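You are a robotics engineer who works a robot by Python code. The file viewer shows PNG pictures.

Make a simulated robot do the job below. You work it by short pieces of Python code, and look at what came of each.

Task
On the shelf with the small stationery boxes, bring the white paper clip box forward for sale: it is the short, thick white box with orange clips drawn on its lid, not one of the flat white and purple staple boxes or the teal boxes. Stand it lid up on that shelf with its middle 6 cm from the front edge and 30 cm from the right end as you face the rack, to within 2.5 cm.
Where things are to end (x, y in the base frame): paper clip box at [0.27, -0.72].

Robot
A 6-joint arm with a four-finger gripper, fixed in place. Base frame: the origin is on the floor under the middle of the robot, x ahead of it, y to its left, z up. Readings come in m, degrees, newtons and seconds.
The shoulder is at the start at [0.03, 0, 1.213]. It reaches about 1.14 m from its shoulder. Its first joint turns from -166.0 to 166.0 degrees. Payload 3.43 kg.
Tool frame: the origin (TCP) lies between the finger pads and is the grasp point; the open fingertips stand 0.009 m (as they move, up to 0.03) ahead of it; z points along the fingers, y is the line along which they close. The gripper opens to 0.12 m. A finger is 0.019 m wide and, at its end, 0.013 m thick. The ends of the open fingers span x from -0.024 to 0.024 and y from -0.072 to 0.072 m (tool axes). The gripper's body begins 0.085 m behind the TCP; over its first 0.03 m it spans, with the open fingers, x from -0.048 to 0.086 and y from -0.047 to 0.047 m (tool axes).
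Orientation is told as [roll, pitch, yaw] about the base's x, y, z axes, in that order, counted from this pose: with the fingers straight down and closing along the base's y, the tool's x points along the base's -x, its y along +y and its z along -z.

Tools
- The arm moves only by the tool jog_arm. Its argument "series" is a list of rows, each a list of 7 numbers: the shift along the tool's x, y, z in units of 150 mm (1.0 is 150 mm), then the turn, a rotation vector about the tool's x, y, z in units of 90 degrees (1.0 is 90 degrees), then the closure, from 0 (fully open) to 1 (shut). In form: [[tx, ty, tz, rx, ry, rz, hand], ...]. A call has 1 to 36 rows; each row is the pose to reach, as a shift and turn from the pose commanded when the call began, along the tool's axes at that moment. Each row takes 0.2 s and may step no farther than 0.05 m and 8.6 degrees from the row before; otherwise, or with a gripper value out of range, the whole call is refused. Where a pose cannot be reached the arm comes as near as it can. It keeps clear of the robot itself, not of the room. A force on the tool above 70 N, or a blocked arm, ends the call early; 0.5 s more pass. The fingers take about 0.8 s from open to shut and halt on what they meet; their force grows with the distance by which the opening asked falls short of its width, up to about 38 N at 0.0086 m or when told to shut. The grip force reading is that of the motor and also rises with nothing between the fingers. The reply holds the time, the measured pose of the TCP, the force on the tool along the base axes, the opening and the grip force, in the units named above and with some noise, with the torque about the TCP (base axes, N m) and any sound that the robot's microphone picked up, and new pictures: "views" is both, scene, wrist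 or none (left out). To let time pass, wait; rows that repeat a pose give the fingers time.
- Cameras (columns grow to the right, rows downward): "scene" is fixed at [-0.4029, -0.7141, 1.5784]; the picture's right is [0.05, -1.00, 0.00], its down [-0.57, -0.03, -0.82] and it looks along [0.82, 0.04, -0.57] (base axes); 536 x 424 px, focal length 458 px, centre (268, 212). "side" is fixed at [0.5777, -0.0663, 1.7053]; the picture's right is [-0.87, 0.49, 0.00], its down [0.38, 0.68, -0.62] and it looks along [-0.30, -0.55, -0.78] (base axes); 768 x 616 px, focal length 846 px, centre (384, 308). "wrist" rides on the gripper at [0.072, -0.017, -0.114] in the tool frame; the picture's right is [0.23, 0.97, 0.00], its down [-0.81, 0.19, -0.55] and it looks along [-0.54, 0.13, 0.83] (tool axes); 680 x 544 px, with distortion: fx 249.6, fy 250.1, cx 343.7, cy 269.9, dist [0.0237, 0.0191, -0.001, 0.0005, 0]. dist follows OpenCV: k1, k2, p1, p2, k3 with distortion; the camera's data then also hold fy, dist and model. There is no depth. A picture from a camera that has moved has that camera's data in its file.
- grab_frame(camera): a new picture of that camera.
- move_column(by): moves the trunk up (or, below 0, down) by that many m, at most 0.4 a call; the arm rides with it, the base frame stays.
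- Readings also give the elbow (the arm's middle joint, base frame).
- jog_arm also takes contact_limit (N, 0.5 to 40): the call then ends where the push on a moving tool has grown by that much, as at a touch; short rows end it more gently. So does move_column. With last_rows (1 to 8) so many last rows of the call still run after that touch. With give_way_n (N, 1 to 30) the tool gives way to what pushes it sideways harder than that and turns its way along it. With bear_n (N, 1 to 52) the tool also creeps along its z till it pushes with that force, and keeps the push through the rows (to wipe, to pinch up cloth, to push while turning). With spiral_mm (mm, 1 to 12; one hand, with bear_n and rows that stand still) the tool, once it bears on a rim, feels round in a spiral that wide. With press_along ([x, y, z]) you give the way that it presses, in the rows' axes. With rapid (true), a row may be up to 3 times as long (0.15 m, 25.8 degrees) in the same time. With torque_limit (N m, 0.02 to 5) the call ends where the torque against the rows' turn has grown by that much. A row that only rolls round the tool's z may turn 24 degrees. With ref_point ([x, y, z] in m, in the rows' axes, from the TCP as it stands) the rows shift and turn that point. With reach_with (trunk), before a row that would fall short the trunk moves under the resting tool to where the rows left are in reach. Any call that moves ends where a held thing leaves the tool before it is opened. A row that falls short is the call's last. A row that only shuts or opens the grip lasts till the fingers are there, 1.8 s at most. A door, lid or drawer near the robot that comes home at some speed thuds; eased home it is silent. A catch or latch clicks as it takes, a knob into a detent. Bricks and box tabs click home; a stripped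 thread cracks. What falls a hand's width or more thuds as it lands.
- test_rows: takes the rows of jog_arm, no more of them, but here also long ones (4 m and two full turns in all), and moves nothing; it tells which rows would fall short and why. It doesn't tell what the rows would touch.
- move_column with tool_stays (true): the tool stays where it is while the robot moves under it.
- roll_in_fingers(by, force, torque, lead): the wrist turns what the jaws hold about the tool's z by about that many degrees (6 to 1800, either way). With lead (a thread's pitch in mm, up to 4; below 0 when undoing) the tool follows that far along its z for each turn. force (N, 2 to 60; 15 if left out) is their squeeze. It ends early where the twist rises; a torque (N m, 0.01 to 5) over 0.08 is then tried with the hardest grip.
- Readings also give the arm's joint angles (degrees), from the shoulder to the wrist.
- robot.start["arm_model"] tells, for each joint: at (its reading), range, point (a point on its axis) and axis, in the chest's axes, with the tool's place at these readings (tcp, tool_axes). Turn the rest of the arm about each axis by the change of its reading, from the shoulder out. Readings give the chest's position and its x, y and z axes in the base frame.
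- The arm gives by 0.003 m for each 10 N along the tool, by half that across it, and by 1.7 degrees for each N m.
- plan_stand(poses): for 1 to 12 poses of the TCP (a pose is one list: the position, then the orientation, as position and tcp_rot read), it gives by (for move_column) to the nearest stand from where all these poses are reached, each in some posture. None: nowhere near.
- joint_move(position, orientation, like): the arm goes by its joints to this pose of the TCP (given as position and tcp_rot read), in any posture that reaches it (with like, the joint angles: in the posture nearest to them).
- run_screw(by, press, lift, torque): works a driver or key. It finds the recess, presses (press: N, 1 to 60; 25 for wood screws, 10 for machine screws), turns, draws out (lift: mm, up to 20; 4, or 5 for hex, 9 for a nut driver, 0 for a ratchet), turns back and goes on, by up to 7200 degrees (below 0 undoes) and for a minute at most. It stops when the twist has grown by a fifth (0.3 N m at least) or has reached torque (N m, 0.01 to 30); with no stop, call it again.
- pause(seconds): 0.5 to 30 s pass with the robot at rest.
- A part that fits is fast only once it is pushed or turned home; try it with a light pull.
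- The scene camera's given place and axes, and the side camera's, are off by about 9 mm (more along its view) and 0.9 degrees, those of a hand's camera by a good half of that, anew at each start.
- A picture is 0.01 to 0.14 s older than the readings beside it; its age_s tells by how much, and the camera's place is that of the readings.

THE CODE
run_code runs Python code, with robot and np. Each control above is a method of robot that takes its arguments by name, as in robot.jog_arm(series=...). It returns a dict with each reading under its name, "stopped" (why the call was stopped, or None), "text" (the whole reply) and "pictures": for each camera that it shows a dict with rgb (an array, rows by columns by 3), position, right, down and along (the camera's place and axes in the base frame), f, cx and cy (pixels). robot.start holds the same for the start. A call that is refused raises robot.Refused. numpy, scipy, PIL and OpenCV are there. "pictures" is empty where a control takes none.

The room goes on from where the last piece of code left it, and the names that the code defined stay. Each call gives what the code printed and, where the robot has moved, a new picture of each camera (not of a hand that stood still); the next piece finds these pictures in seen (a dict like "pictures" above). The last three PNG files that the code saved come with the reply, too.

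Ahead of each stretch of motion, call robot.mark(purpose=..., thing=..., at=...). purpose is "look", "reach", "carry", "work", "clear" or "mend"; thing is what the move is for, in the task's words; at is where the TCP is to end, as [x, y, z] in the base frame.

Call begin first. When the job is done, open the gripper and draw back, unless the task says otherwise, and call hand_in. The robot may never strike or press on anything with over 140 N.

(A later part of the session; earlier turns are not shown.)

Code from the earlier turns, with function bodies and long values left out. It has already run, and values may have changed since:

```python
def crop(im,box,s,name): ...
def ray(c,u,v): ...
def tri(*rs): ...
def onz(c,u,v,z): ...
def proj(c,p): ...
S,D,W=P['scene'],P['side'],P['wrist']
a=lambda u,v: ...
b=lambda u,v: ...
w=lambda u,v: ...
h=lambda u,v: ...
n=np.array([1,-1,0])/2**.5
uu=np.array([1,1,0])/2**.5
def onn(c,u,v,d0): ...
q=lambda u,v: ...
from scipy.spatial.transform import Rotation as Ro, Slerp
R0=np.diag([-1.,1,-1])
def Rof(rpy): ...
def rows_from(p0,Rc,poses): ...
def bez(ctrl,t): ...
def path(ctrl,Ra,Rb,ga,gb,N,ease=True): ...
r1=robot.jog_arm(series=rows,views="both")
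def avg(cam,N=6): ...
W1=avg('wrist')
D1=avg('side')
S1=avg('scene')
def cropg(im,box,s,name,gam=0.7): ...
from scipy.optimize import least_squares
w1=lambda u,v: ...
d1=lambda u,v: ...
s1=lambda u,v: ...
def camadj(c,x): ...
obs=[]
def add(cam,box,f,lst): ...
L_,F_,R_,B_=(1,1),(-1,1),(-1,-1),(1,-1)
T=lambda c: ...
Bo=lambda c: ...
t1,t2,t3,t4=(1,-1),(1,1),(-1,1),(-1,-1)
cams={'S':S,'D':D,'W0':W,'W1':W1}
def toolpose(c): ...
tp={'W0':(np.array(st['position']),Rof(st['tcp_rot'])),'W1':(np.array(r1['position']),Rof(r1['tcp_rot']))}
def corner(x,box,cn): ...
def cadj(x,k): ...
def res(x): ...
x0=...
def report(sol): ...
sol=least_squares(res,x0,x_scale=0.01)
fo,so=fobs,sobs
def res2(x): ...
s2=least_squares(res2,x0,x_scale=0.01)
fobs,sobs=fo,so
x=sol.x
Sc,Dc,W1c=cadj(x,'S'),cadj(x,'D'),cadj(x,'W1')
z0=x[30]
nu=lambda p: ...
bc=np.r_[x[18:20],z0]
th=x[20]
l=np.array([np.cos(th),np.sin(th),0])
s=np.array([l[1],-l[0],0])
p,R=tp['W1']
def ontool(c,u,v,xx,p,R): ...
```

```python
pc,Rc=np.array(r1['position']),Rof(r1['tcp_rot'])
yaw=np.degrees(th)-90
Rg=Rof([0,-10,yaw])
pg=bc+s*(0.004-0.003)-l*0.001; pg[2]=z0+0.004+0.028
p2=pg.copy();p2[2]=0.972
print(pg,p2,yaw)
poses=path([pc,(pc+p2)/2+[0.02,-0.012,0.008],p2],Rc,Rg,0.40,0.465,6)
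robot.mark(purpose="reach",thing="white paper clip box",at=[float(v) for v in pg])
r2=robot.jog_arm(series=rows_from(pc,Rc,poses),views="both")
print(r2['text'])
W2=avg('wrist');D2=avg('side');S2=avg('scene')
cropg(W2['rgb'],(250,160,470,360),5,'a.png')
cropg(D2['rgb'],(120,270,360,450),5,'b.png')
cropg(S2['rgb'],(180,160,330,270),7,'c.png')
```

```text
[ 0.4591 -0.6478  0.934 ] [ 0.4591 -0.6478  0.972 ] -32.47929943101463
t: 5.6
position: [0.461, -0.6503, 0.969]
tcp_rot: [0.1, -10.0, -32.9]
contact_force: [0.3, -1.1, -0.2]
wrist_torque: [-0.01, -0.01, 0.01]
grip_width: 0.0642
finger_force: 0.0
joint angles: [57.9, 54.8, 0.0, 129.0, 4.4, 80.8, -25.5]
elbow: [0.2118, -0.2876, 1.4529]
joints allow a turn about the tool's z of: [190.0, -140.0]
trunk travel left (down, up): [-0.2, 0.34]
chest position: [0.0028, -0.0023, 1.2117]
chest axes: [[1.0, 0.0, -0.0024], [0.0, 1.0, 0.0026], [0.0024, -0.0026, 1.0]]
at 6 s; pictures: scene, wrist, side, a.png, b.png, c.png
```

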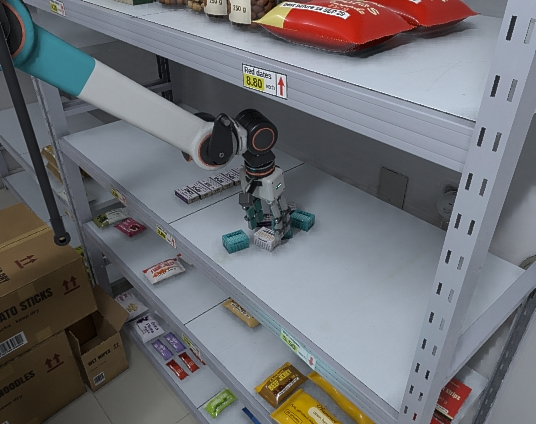

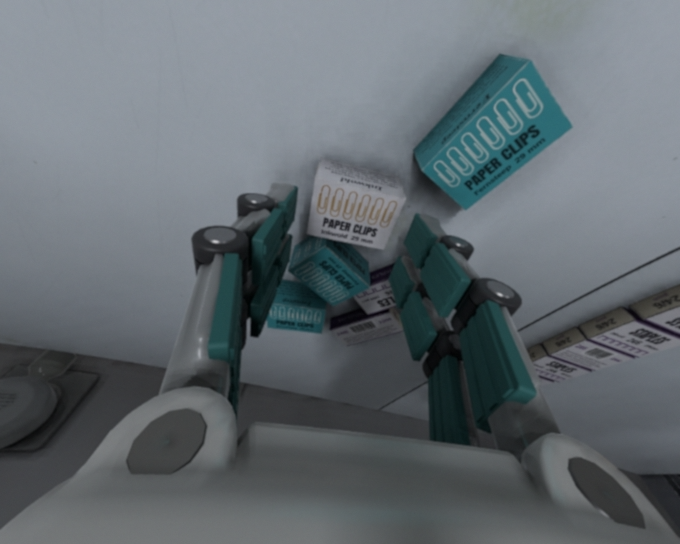

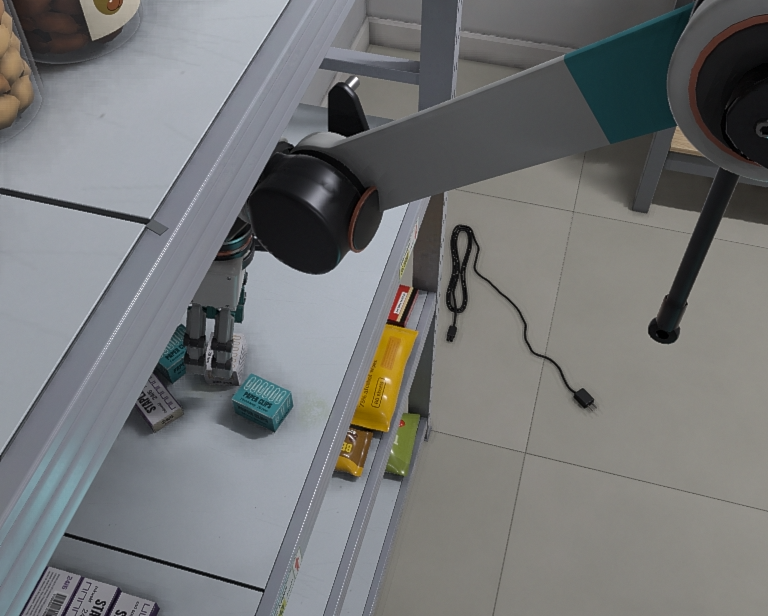

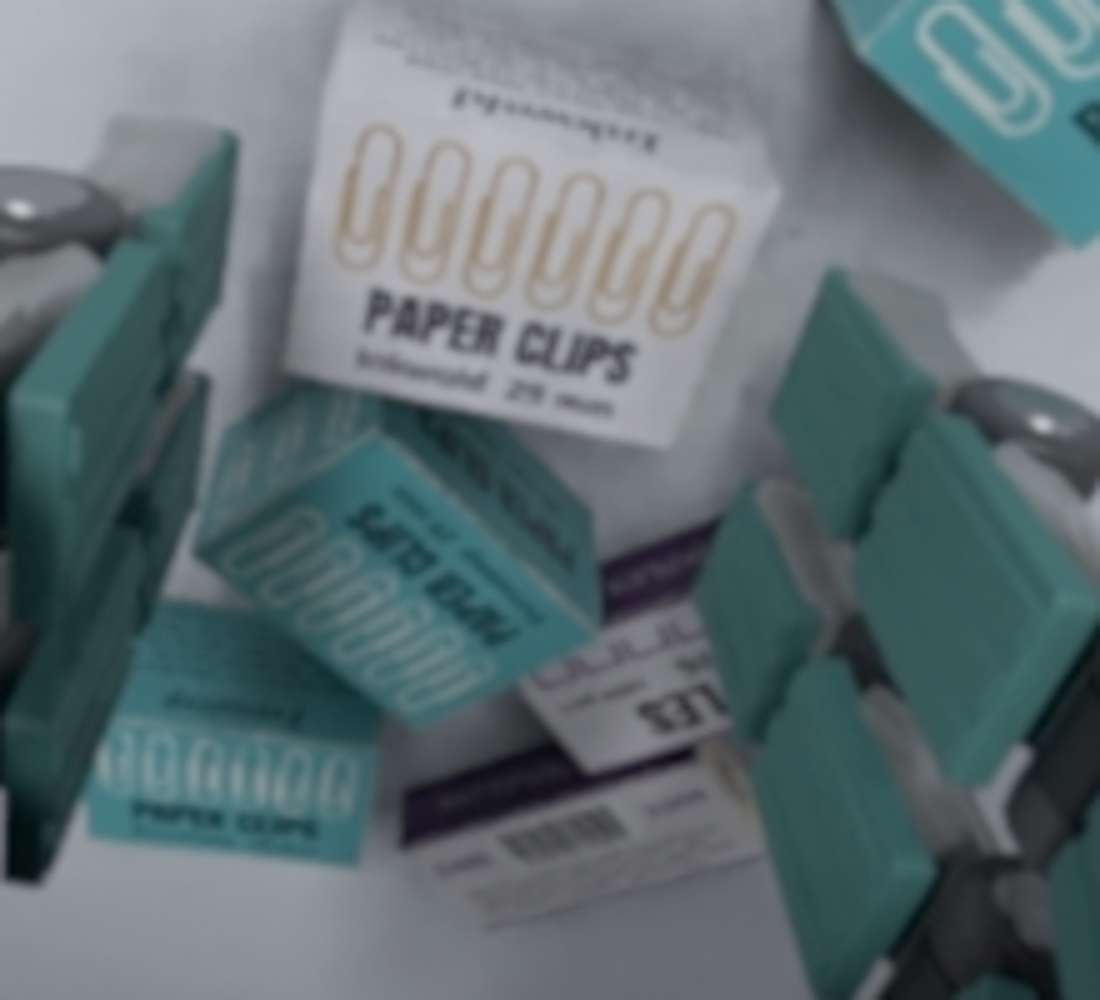

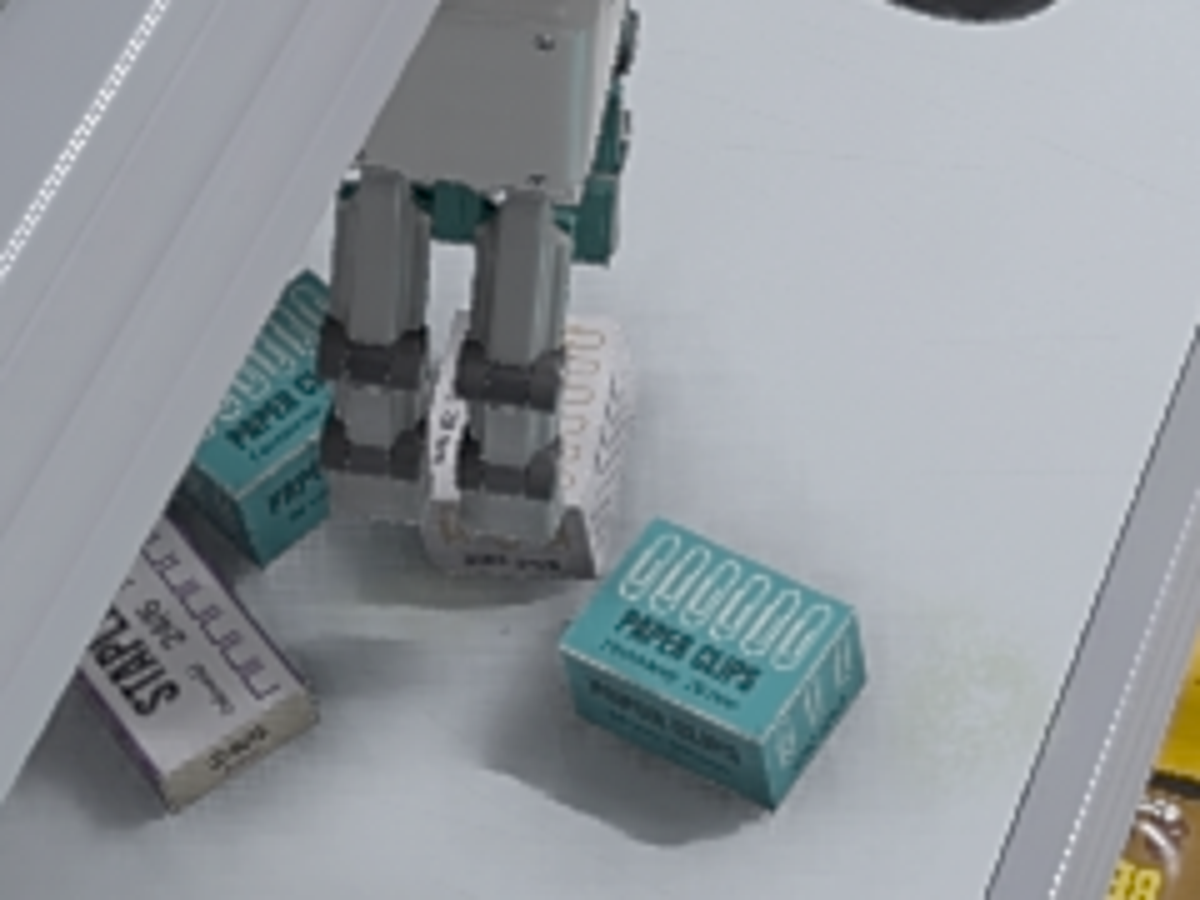

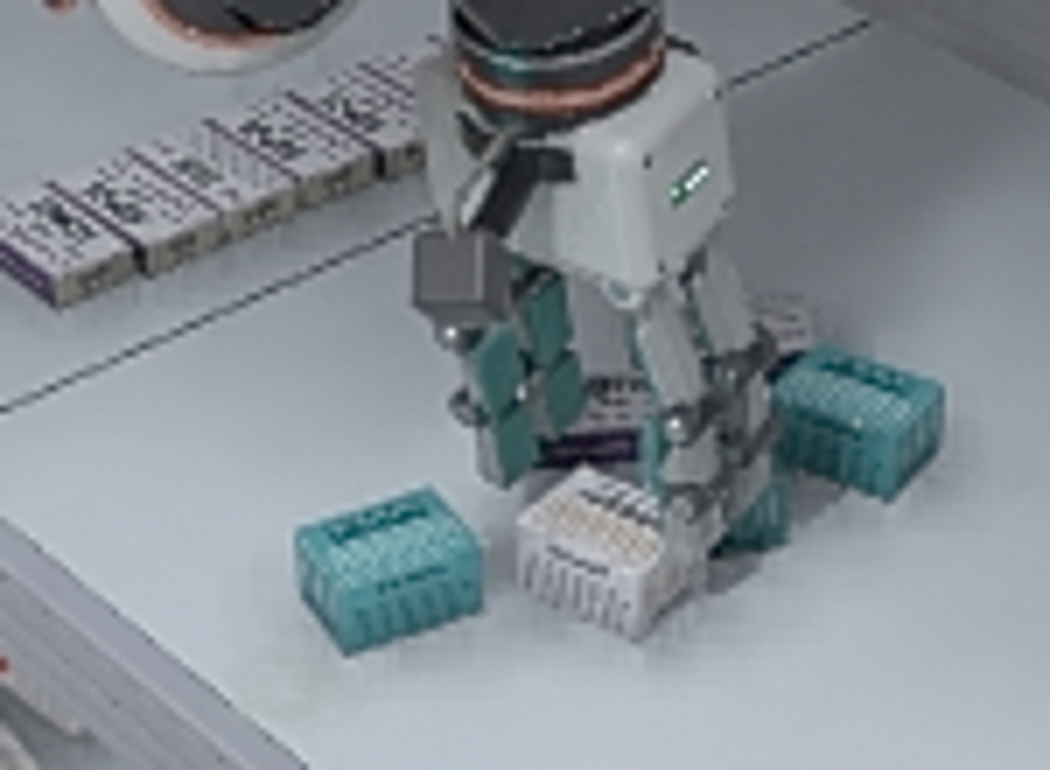

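```python
w2=lambda u,v:(250+u/5,160+v/5); idn=lambda u,v:(u+.3,v+.3)
cams['W2']=W2; tp['W2']=(np.array(r2['position']),Rof(r2['tcp_rot']))
p,R=tp['W2'];print(R.T@(W2['position']-p))
obs=[o for o in obs if o[0]!='W2']
add('W2',0,w2,[(T(F_),(328,75)),(T(L_),(778,193)),(T(B_),(668,447)),(T(R_),(287,372))])
add('W2',1,w2,[(T(t3),(858,52)),(T(t4),(1082,248))])
add('W2',1,idn,[(T(t1),(572,126)),(T(t2),(531,61)),(Bo(t2),(500,54)),(Bo(t3),(414,151))])
add('W2',2,w2,[(T((-1,-1)),(195,553)),(T((-1,1)),(378,433)),(T((1,1)),(597,630)),(T((1,-1)),(415,730)),(Bo((1,1)),(593,510)),(Bo((-1,-1)),(222,430))])
hw=0.0321
f2=[('W2',(0.024,-hw),2,w2(236,135)),('W2',(0.005,-hw),2,w2(220,300)),('W2',(-0.005,-hw),2,w2(208,378)),('W2',(-0.024,-hw),2,w2(195,510)),
('W2',(0.024,hw),2,w2(828,268)),('W2',(0.005,hw),2,w2(770,412)),('W2',(-0.005,hw),2,w2(745,483)),('W2',(-0.024,hw),2,w2(692,597))]
ext=[('D','W1',xy,1,uv) for xy,uv in so]+[('D','W2',(0.024,hw+.013),2,d1(548,545)),('D','W2',(0.005,hw+.013),2,d1(462,535)),('D','W2',(-0.005,hw+.013),2,d1(420,523)),('D','W2',(-0.024,hw+.013),2,d1(332,515)),
 ('S','W2',(0.024,hw),2,s1(503,488)),('S','W2',(0.005,hw),2,s1(535,470))]
Act=np.mean([tp[k][1].T@np.stack([cams[k]['right'],cams[k]['down'],cams[k]['along']],1) for k in tp],0)
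U_,_,V_=np.linalg.svd(Act);Act=U_@V_
pct=np.mean([tp[k][1].T@(cams[k]['position']-tp[k][0]) for k in tp],0)
def tool_from_cam(c):
    R=np.stack([c['right'],c['down'],c['along']],1)@Act.T
    return c['position']-R@pct,R
WK=['W0','W1','W2']
def state(x):
    C={'S':camadj(S,x[:6]),'D':camadj(D,x[6:12])};TP={}
    for i,k in enumerate(WK):
        c=camadj(cams[k],x[35+6*i:41+6*i]);TP[k]=tool_from_cam(c);C[k]=camadj(c,x[12:18])
    return C,TP
def res3(x):
    C,TP=state(x);r=[]
    for cam,box,cn,uv in obs: r+=list((proj(C[cam],corner(x,box,cn))[0]-uv)/0.7)
    ins=lambda xy:(xy[0]-np.sign(xy[0])*x[34]*(1 if abs(xy[0])>0.01 else -1),xy[1])
    for cam,xy,k,uv in fo+f2:
        p,R=TP[cam];r+=list((proj(C[cam],p+R@np.r_[ins(xy),x[31+k]])[0]-uv)/1.5)
    for cam,wk,xy,k,uv in ext:
        p,R=TP[wk];r+=list((proj(C[cam],p+R@np.r_[ins(xy),x[31+k]])[0]-uv)/1.5)
    for i,k in((0,1),(6,1),(12,0.55)):
        r+=list(x[i:i+3]/(k*np.array([0.005,0.005,0.009])))+list(x[i+3:i+6]/(k*np.radians(0.6)))
    for i in range(3): r+=list(x[35+6*i:38+6*i]/0.001)+list(x[38+6*i:41+6*i]/np.radians(0.15))
    r+=[(x[31]-0.009)/0.0015,x[34]/0.001]
    return np.array(r)
sol3=least_squares(res3,np.r_[sol.x,0.024,0,np.zeros(18)],x_scale=0.01,loss='soft_l1');report(sol3)
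x=sol3.x;C,TP=state(x);z0=x[30]
bc=np.r_[x[18:20],z0];th=x[20];l=np.array([np.cos(th),np.sin(th),0]);s=np.array([l[1],-l[0],0])
p,R=TP['W2'];print('tool',p,Ro.from_matrix(R@R0).as_euler('xyz',degrees=True))
for xx in(0.024,-0.024):
    for yy in(hw,-hw):
        q_=p+R@[xx,yy,x[33]]-bc;print(xx,yy,np.array([q_@l,q_@s,q_[2]]))
for bx in(1,2):print([np.array([(corner(x,bx,c+(1,))-bc)@l,(corner(x,bx,c+(1,))-bc)@s]) for c in[(1,1),(1,-1),(-1,-1),(-1,1)]])
```

```text
[ 0.0728 -0.018  -0.1163]
cam [-1.7784 -1.5011 -6.0748] [ 0.6769 -0.9373 -0.2607]
cam [-1.758  -0.062  11.4197] [0.2113 0.1489 0.6623]
cam [-2.1024 -0.6139 14.7297] [-0.2636 -0.2008  0.4525]
box [ 0.4599 -0.6483] 57.20897404573128 [0.0011 0.001 ]
box [ 0.447  -0.5735] 122.48358601087052 [0.001 0.001]
box [ 0.505  -0.6821] 19.132528430546394 [0.0013 0.0011]
dims,z0,tips [ 0.0515  0.0375  0.0287  0.8988  0.0084  0.0251  0.0272  0.0003  0.
  0.0002 -0.0002  0.0004 -0.0002 -0.0011 -0.0003 -0.0005 -0.0005  0.0003
  0.      0.0003  0.0003  0.0003  0.0009 -0.001   0.0006  0.0011] [0.0003 0.0003 0.0004 0.0022 0.0016 0.0019 0.0019 0.0002 0.001  0.001
 0.001  0.0025 0.0024 0.0027 0.0008 0.0009 0.001  0.0024 0.0023 0.0024
 0.0009 0.0008 0.0011 0.0026 0.0025 0.0026]
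rms 0.7578813318938803 4.113338847649451
tool [ 0.4605 -0.6503  0.9686] [  0.0758  -9.969  -32.8688]
0.024 0.0321 [ 0.0308 -0.0174  0.0389]
0.024 -0.0321 [-0.0334 -0.0174  0.0388]
-0.024 0.0321 [0.0307 0.0299 0.0472]
-0.024 -0.0321 [-0.0335  0.0298  0.0471]
[array([ 0.0497, -0.0826]), array([ 0.0838, -0.0669]), array([ 0.0622, -0.0201]), array([ 0.0281, -0.0358])]
[array([0.0278, 0.0573]), array([0.0047, 0.0869]), array([-0.0359,  0.0551]), array([-0.0128,  0.0256])]
at 6 s; pictures: none, as the robot has not moved
```

```python
pc,Rc=TP['W2']
dlt=-0.0018*s+0.0003*l+np.array([0,0,-0.033])
pg=pc+dlt
robot.mark(purpose="reach",thing="white paper clip box",at=[float(v) for v in pg])
poses=[(pc+dlt*f,Rc,0.465) for f in (0.25,0.5,0.75,1.0)]
r3=robot.jog_arm(series=rows_from(pc,Rc,poses),contact_limit=6,views="none")
print(r3['text'])
if r3['stopped'] is None:
    r4=robot.jog_arm(series=[[0,0,0,0,0,0,0.605]]*2,views="none")
    print(r4['text'])
W3=avg('wrist',3);D3=avg('side',3);S3=avg('scene',3)
cropg(W3['rgb'],(250,160,470,360),5,'a.png')
cropg(D3['rgb'],(120,270,360,450),5,'b.png')
cropg(S3['rgb'],(180,160,330,270),7,'c.png')
```

```text
t: 7.4
position: [0.4606, -0.6505, 0.9383]
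tcp_rot: [0.1, -10.0, -32.8]
contact_force: [0.8, 0.1, 0.2]
wrist_torque: [0.03, -0.01, -0.02]
grip_width: 0.0642
finger_force: 0.1
joint angles: [57.8, 57.5, 0.0, 131.8, 4.4, 80.8, -25.5]
elbow: [0.2148, -0.2945, 1.4374]
joints allow a turn about the tool's z of: [190.0, -140.0]
trunk travel left (down, up): [-0.2, 0.34]
chest position: [0.0028, -0.0024, 1.2117]
chest axes: [[1.0, 0.0, -0.0024], [0.0, 1.0, 0.0027], [0.0024, -0.0027, 1.0]]
t: 8.1
position: [0.4605, -0.6506, 0.9384]
tcp_rot: [0.1, -9.9, -32.9]
contact_force: [-0.8, 0.3, -0.4]
mean force: [0.0, 0.14, 0.06]
wrist_torque: [-0.01, 0.02, -0.03]
grip_width: 0.0511
finger_force: 14.0
joint angles: [57.9, 57.6, 0.0, 131.8, 4.4, 80.9, -25.5]
elbow: [0.2173, -0.2947, 1.4365]
joints allow a turn about the tool's z of: [190.0, -140.0]
trunk travel left (down, up): [-0.2, 0.34]
chest position: [0.0028, -0.0024, 1.2117]
chest axes: [[1.0, 0.0, -0.0024], [0.0, 1.0, 0.0027], [0.0024, -0.0027, 1.0]]
at 8 s; pictures: scene, wrist, side, a.png, b.png, c.png
```

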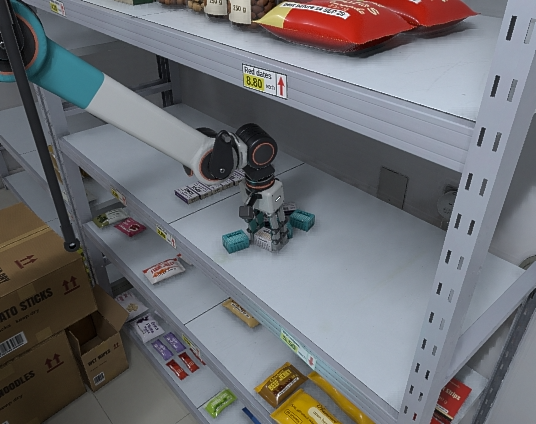

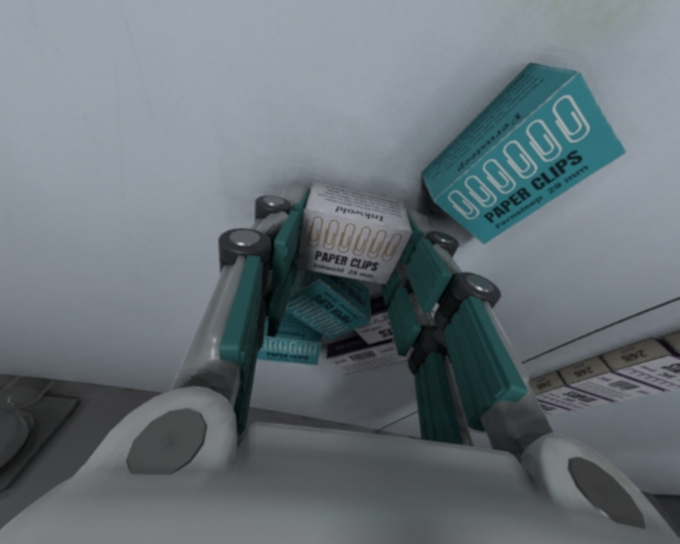

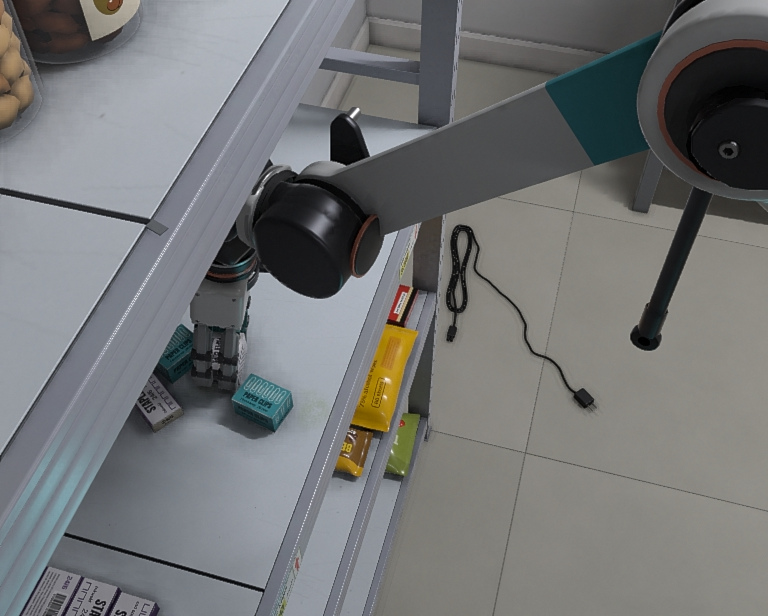

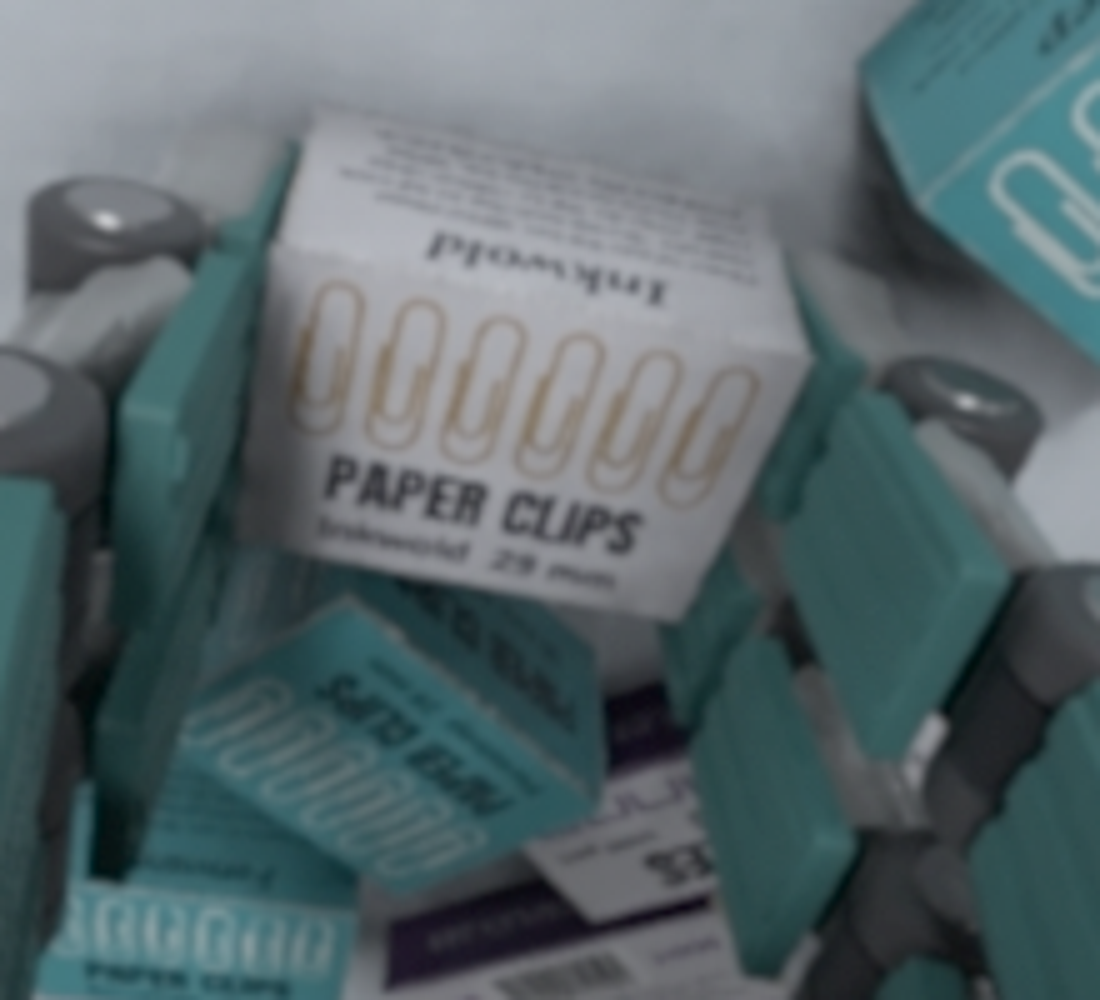

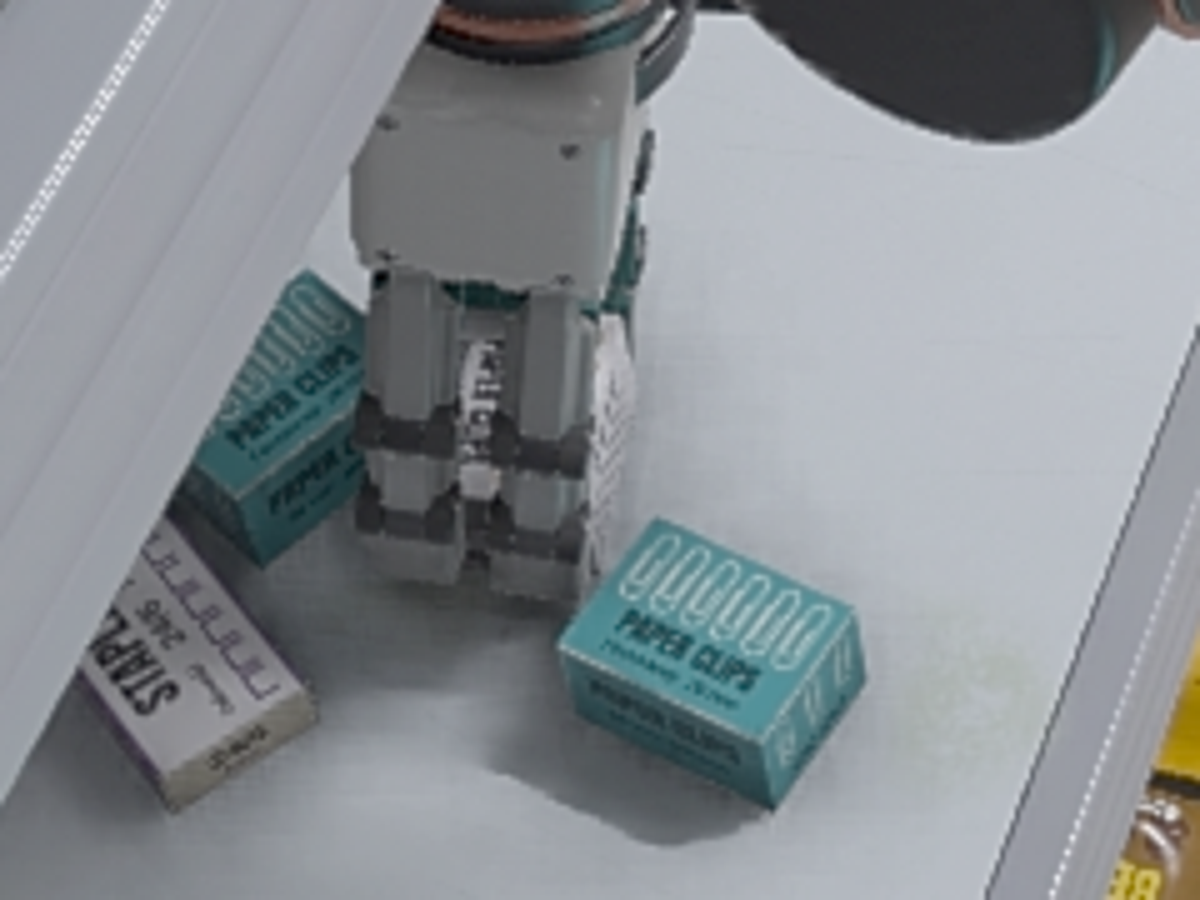

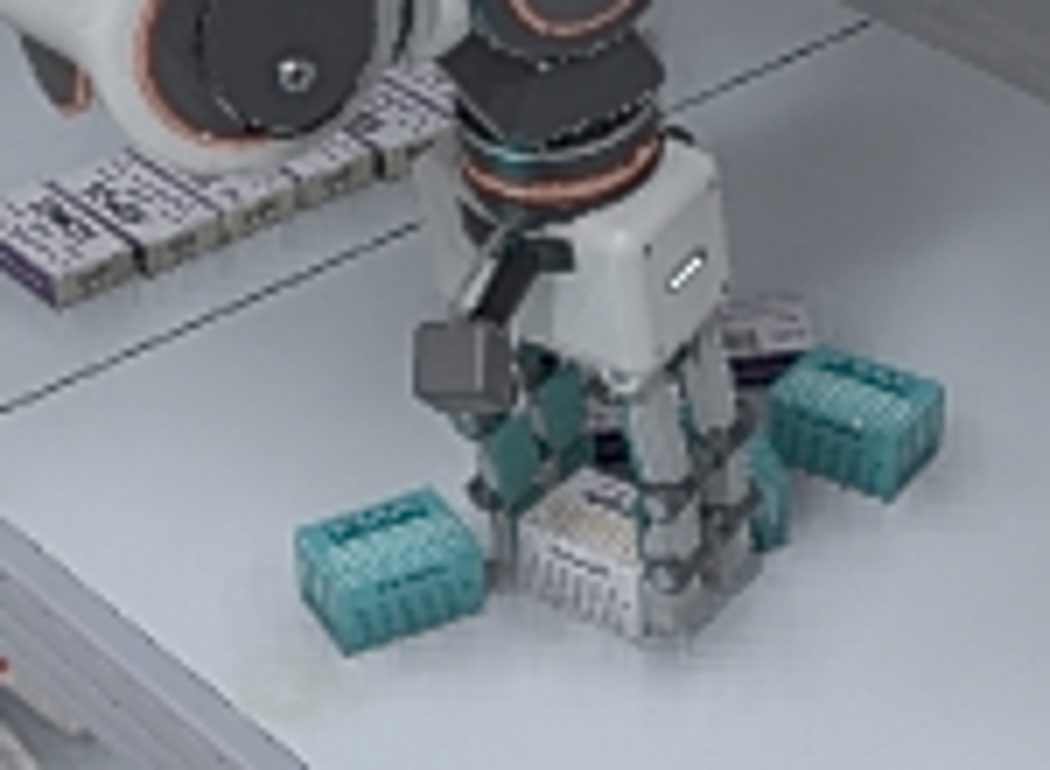

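```python
pc,Rc=np.array(r4['position']),Rof(r4['tcp_rot']);pgr=pc.copy()
Rp=Ro.from_euler('z',-12.2,degrees=True).as_matrix()@Rc
pt=np.array([0.2728,-0.7182,pc[2]])
ez=np.array([0,0,1.]);dv=pt-pc;G=0.605
fs=[(0,0.008),(0,0.021),(0.02,0.033),(0.09,0.040),(0.21,0.042),(0.37,0.042),(0.54,0.040),(0.70,0.036),(0.84,0.030),(0.94,0.023),(0.99,0.015),(1,0.009)]
poses=[(pc+dv*f+ez*hh,Ro.from_euler('z',-12.2*f,degrees=True).as_matrix()@Rc,G) for f,hh in fs]
robot.mark(purpose="carry",thing="white paper clip box",at=[float(v) for v in pt])
r5=robot.jog_arm(series=rows_from(pc,Rc,poses),views="both")
print(r5['text'])
W4=avg('wrist',3);D4=avg('side',3);S4=avg('scene',3)
cropg(W4['rgb'],(250,160,470,360),5,'a.png')
cropg(S4['rgb'],(200,180,380,340),6,'c.png')
```

```text
t: 10.9
position: [0.2717, -0.7198, 0.9465]
tcp_rot: [0.3, -9.8, -44.7]
contact_force: [0.5, 0.9, -0.6]
wrist_torque: [0.02, 0.03, 0.0]
grip_width: 0.0511
finger_force: 14.2
joint angles: [73.1, 54.9, 0.0, 133.4, 5.0, 81.3, -28.7]
elbow: [0.1279, -0.3245, 1.4571]
joints allow a turn about the tool's z of: [200.0, -140.0]
trunk travel left (down, up): [-0.2, 0.34]
chest position: [0.0024, -0.0031, 1.2129]
chest axes: [[1.0, 0.0, -0.0015], [0.0, 1.0, 0.0031], [0.0015, -0.0031, 1.0]]
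at 11 s; pictures: scene, wrist, side, a.png, c.png
```

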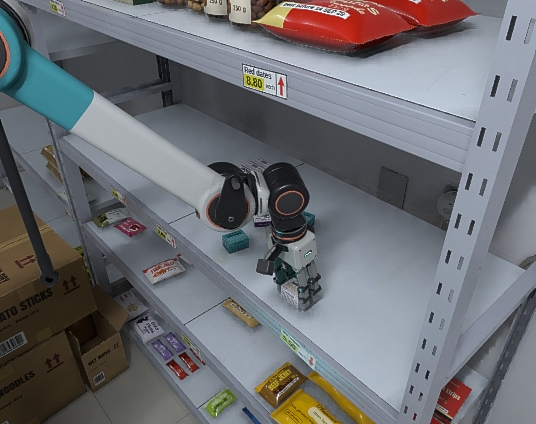

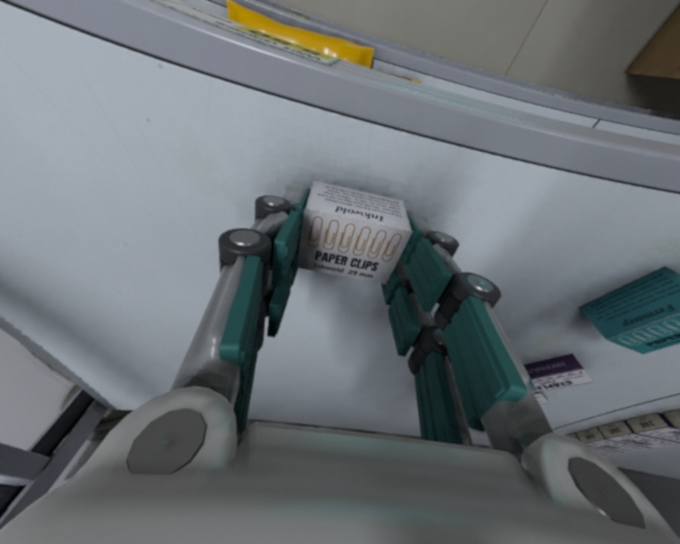

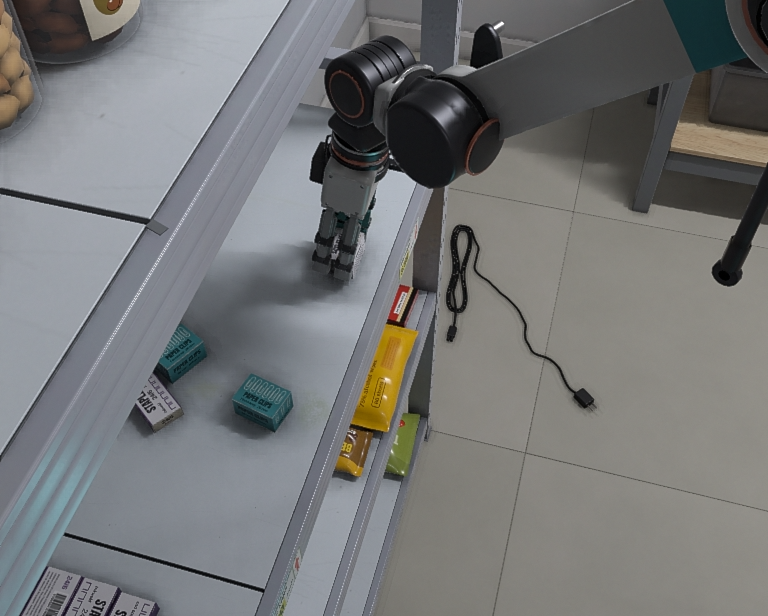

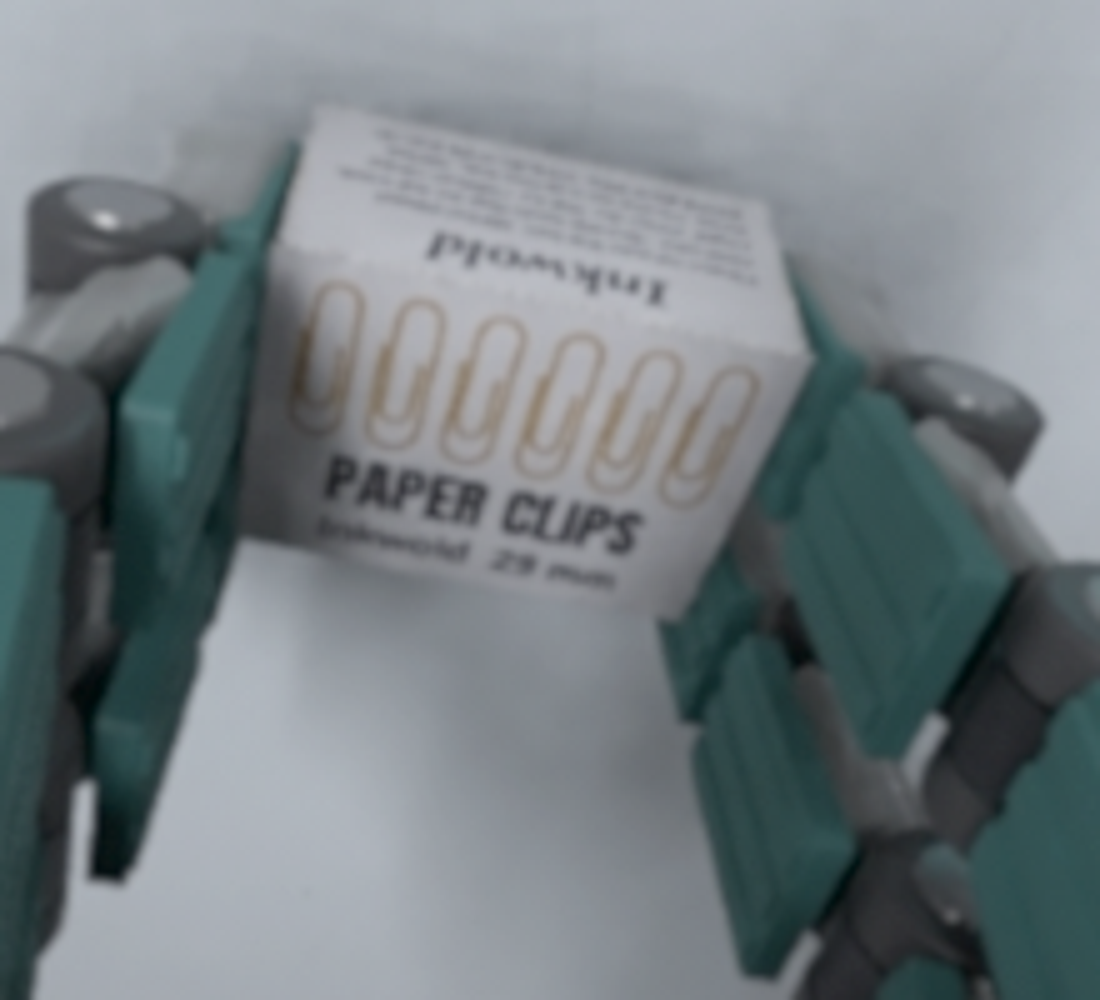

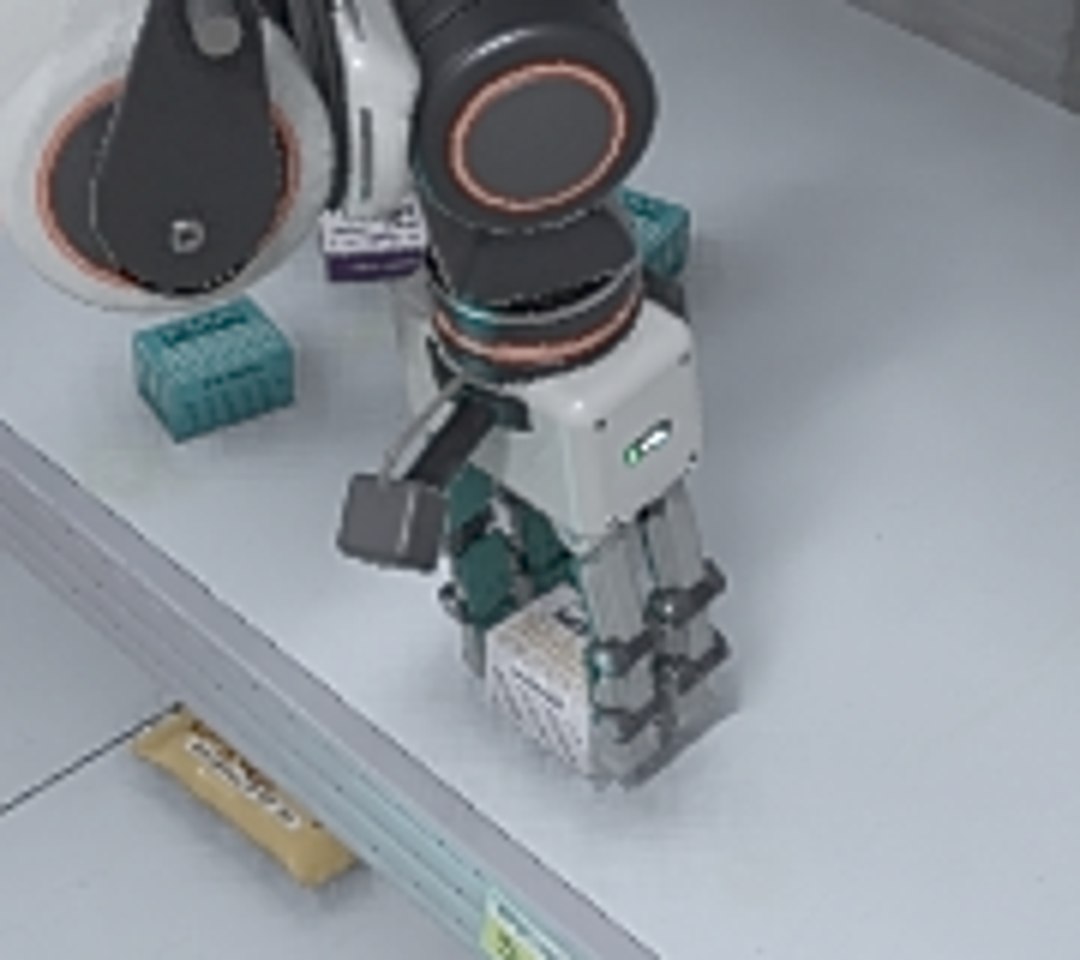

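```python
pc,Rc=np.array(r5['position']),Rof(r5['tcp_rot'])
robot.mark(purpose="carry",thing="white paper clip box",at=[0.272,-0.720,0.938])
poses=[(pc-ez*d,Rc,G) for d in (0.004,0.007,0.009,0.0105,0.012)]
r6=robot.jog_arm(series=rows_from(pc,Rc,poses),contact_limit=3,views="none")
print(r6['stopped']);print(r6['text'])
```

```text
stopped in row 5: the force on the tool changed by as much as was asked; the commanded pose now lies on the row's line, as far along as the tool got
t: 12.3
position: [0.2722, -0.7188, 0.9383]
tcp_rot: [0.3, -9.8, -44.7]
contact_force: [-0.1, 0.0, -0.3]
wrist_torque: [-0.02, 0.01, 0.01]
grip_width: 0.0511
finger_force: 14.2
joint angles: [73.0, 55.6, 0.0, 134.2, 5.0, 81.3, -28.6]
elbow: [0.1329, -0.3257, 1.4476]
joints allow a turn about the tool's z of: [200.0, -140.0]
trunk travel left (down, up): [-0.2, 0.34]
chest position: [0.0024, -0.0029, 1.2129]
chest axes: [[1.0, 0.0, -0.0015], [0.0, 1.0, 0.003], [0.0015, -0.003, 1.0]]
stopped in row 5: the force on the tool changed by as much as was asked; the commanded pose now lies on the row's line, as far along as the tool got
at 12 s; pictures: scene, wrist, side
```

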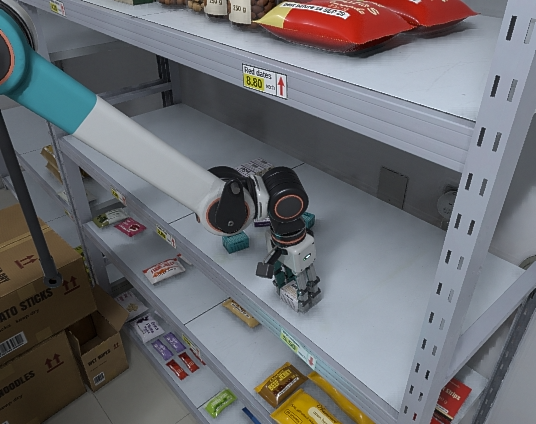

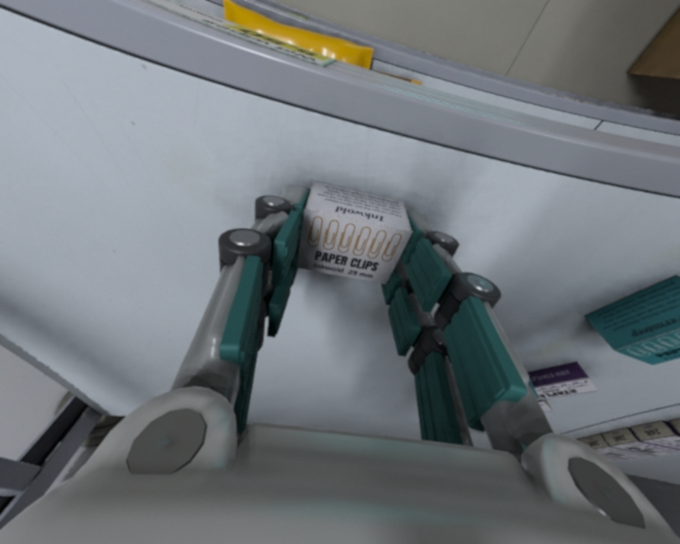

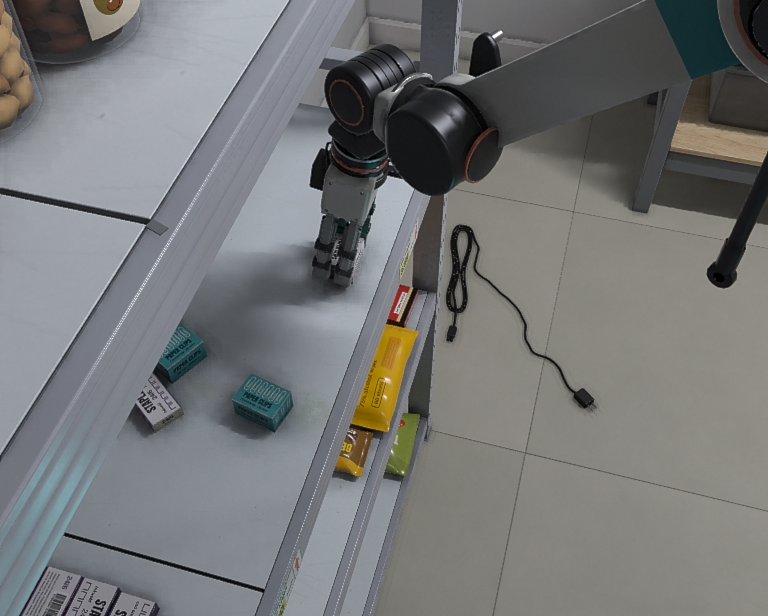

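```python
pc,Rc=np.array(r6['position']),Rof(r6['tcp_rot'])
pe=pc-n*0.16+ez*0.075
robot.mark(purpose="clear",thing="white paper clip box",at=[float(v) for v in pe])
poses=[(pc,Rc,0.36)]+[(pc-n*d+ez*hh,Rc,g) for d,hh,g in [(0.001,0.010,0.28),(0.004,0.026,0.15),(0.014,0.043,0.0),(0.038,0.056,0),(0.072,0.065,0),(0.11,0.071,0),(0.143,0.074,0),(0.16,0.075,0)]]
r7=robot.jog_arm(series=rows_from(pc,Rc,poses),views="both")
print(r7['text'])
W5=avg('wrist',3);D5=avg('side',3);S5=avg('scene',3)
cropg(D5['rgb'],(270,200,430,320),6,'a.png')
cropg(S5['rgb'],(200,180,380,340),6,'b.png')
cropg(W5['rgb'],(250,200,450,380),5,'c.png')
```

```text
t: 15.0
position: [0.1621, -0.6022, 1.0117]
tcp_rot: [0.5, -10.0, -44.8]
contact_force: [0.1, -0.5, -0.3]
wrist_torque: [-0.02, 0.03, 0.02]
grip_width: 0.12
finger_force: 0.0
joint angles: [80.1, 35.3, 0.0, 141.2, 6.3, 82.1, -35.8]
elbow: [0.071, -0.2396, 1.5537]
joints allow a turn about the tool's z of: [200.0, -130.0]
trunk travel left (down, up): [-0.2, 0.34]
chest position: [0.0016, -0.0037, 1.213]
chest axes: [[1.0, 0.0001, -0.0007], [-0.0001, 1.0, 0.0021], [0.0007, -0.0021, 1.0]]
at 15 s; pictures: scene, wrist, side, a.png, b.png, c.png
```

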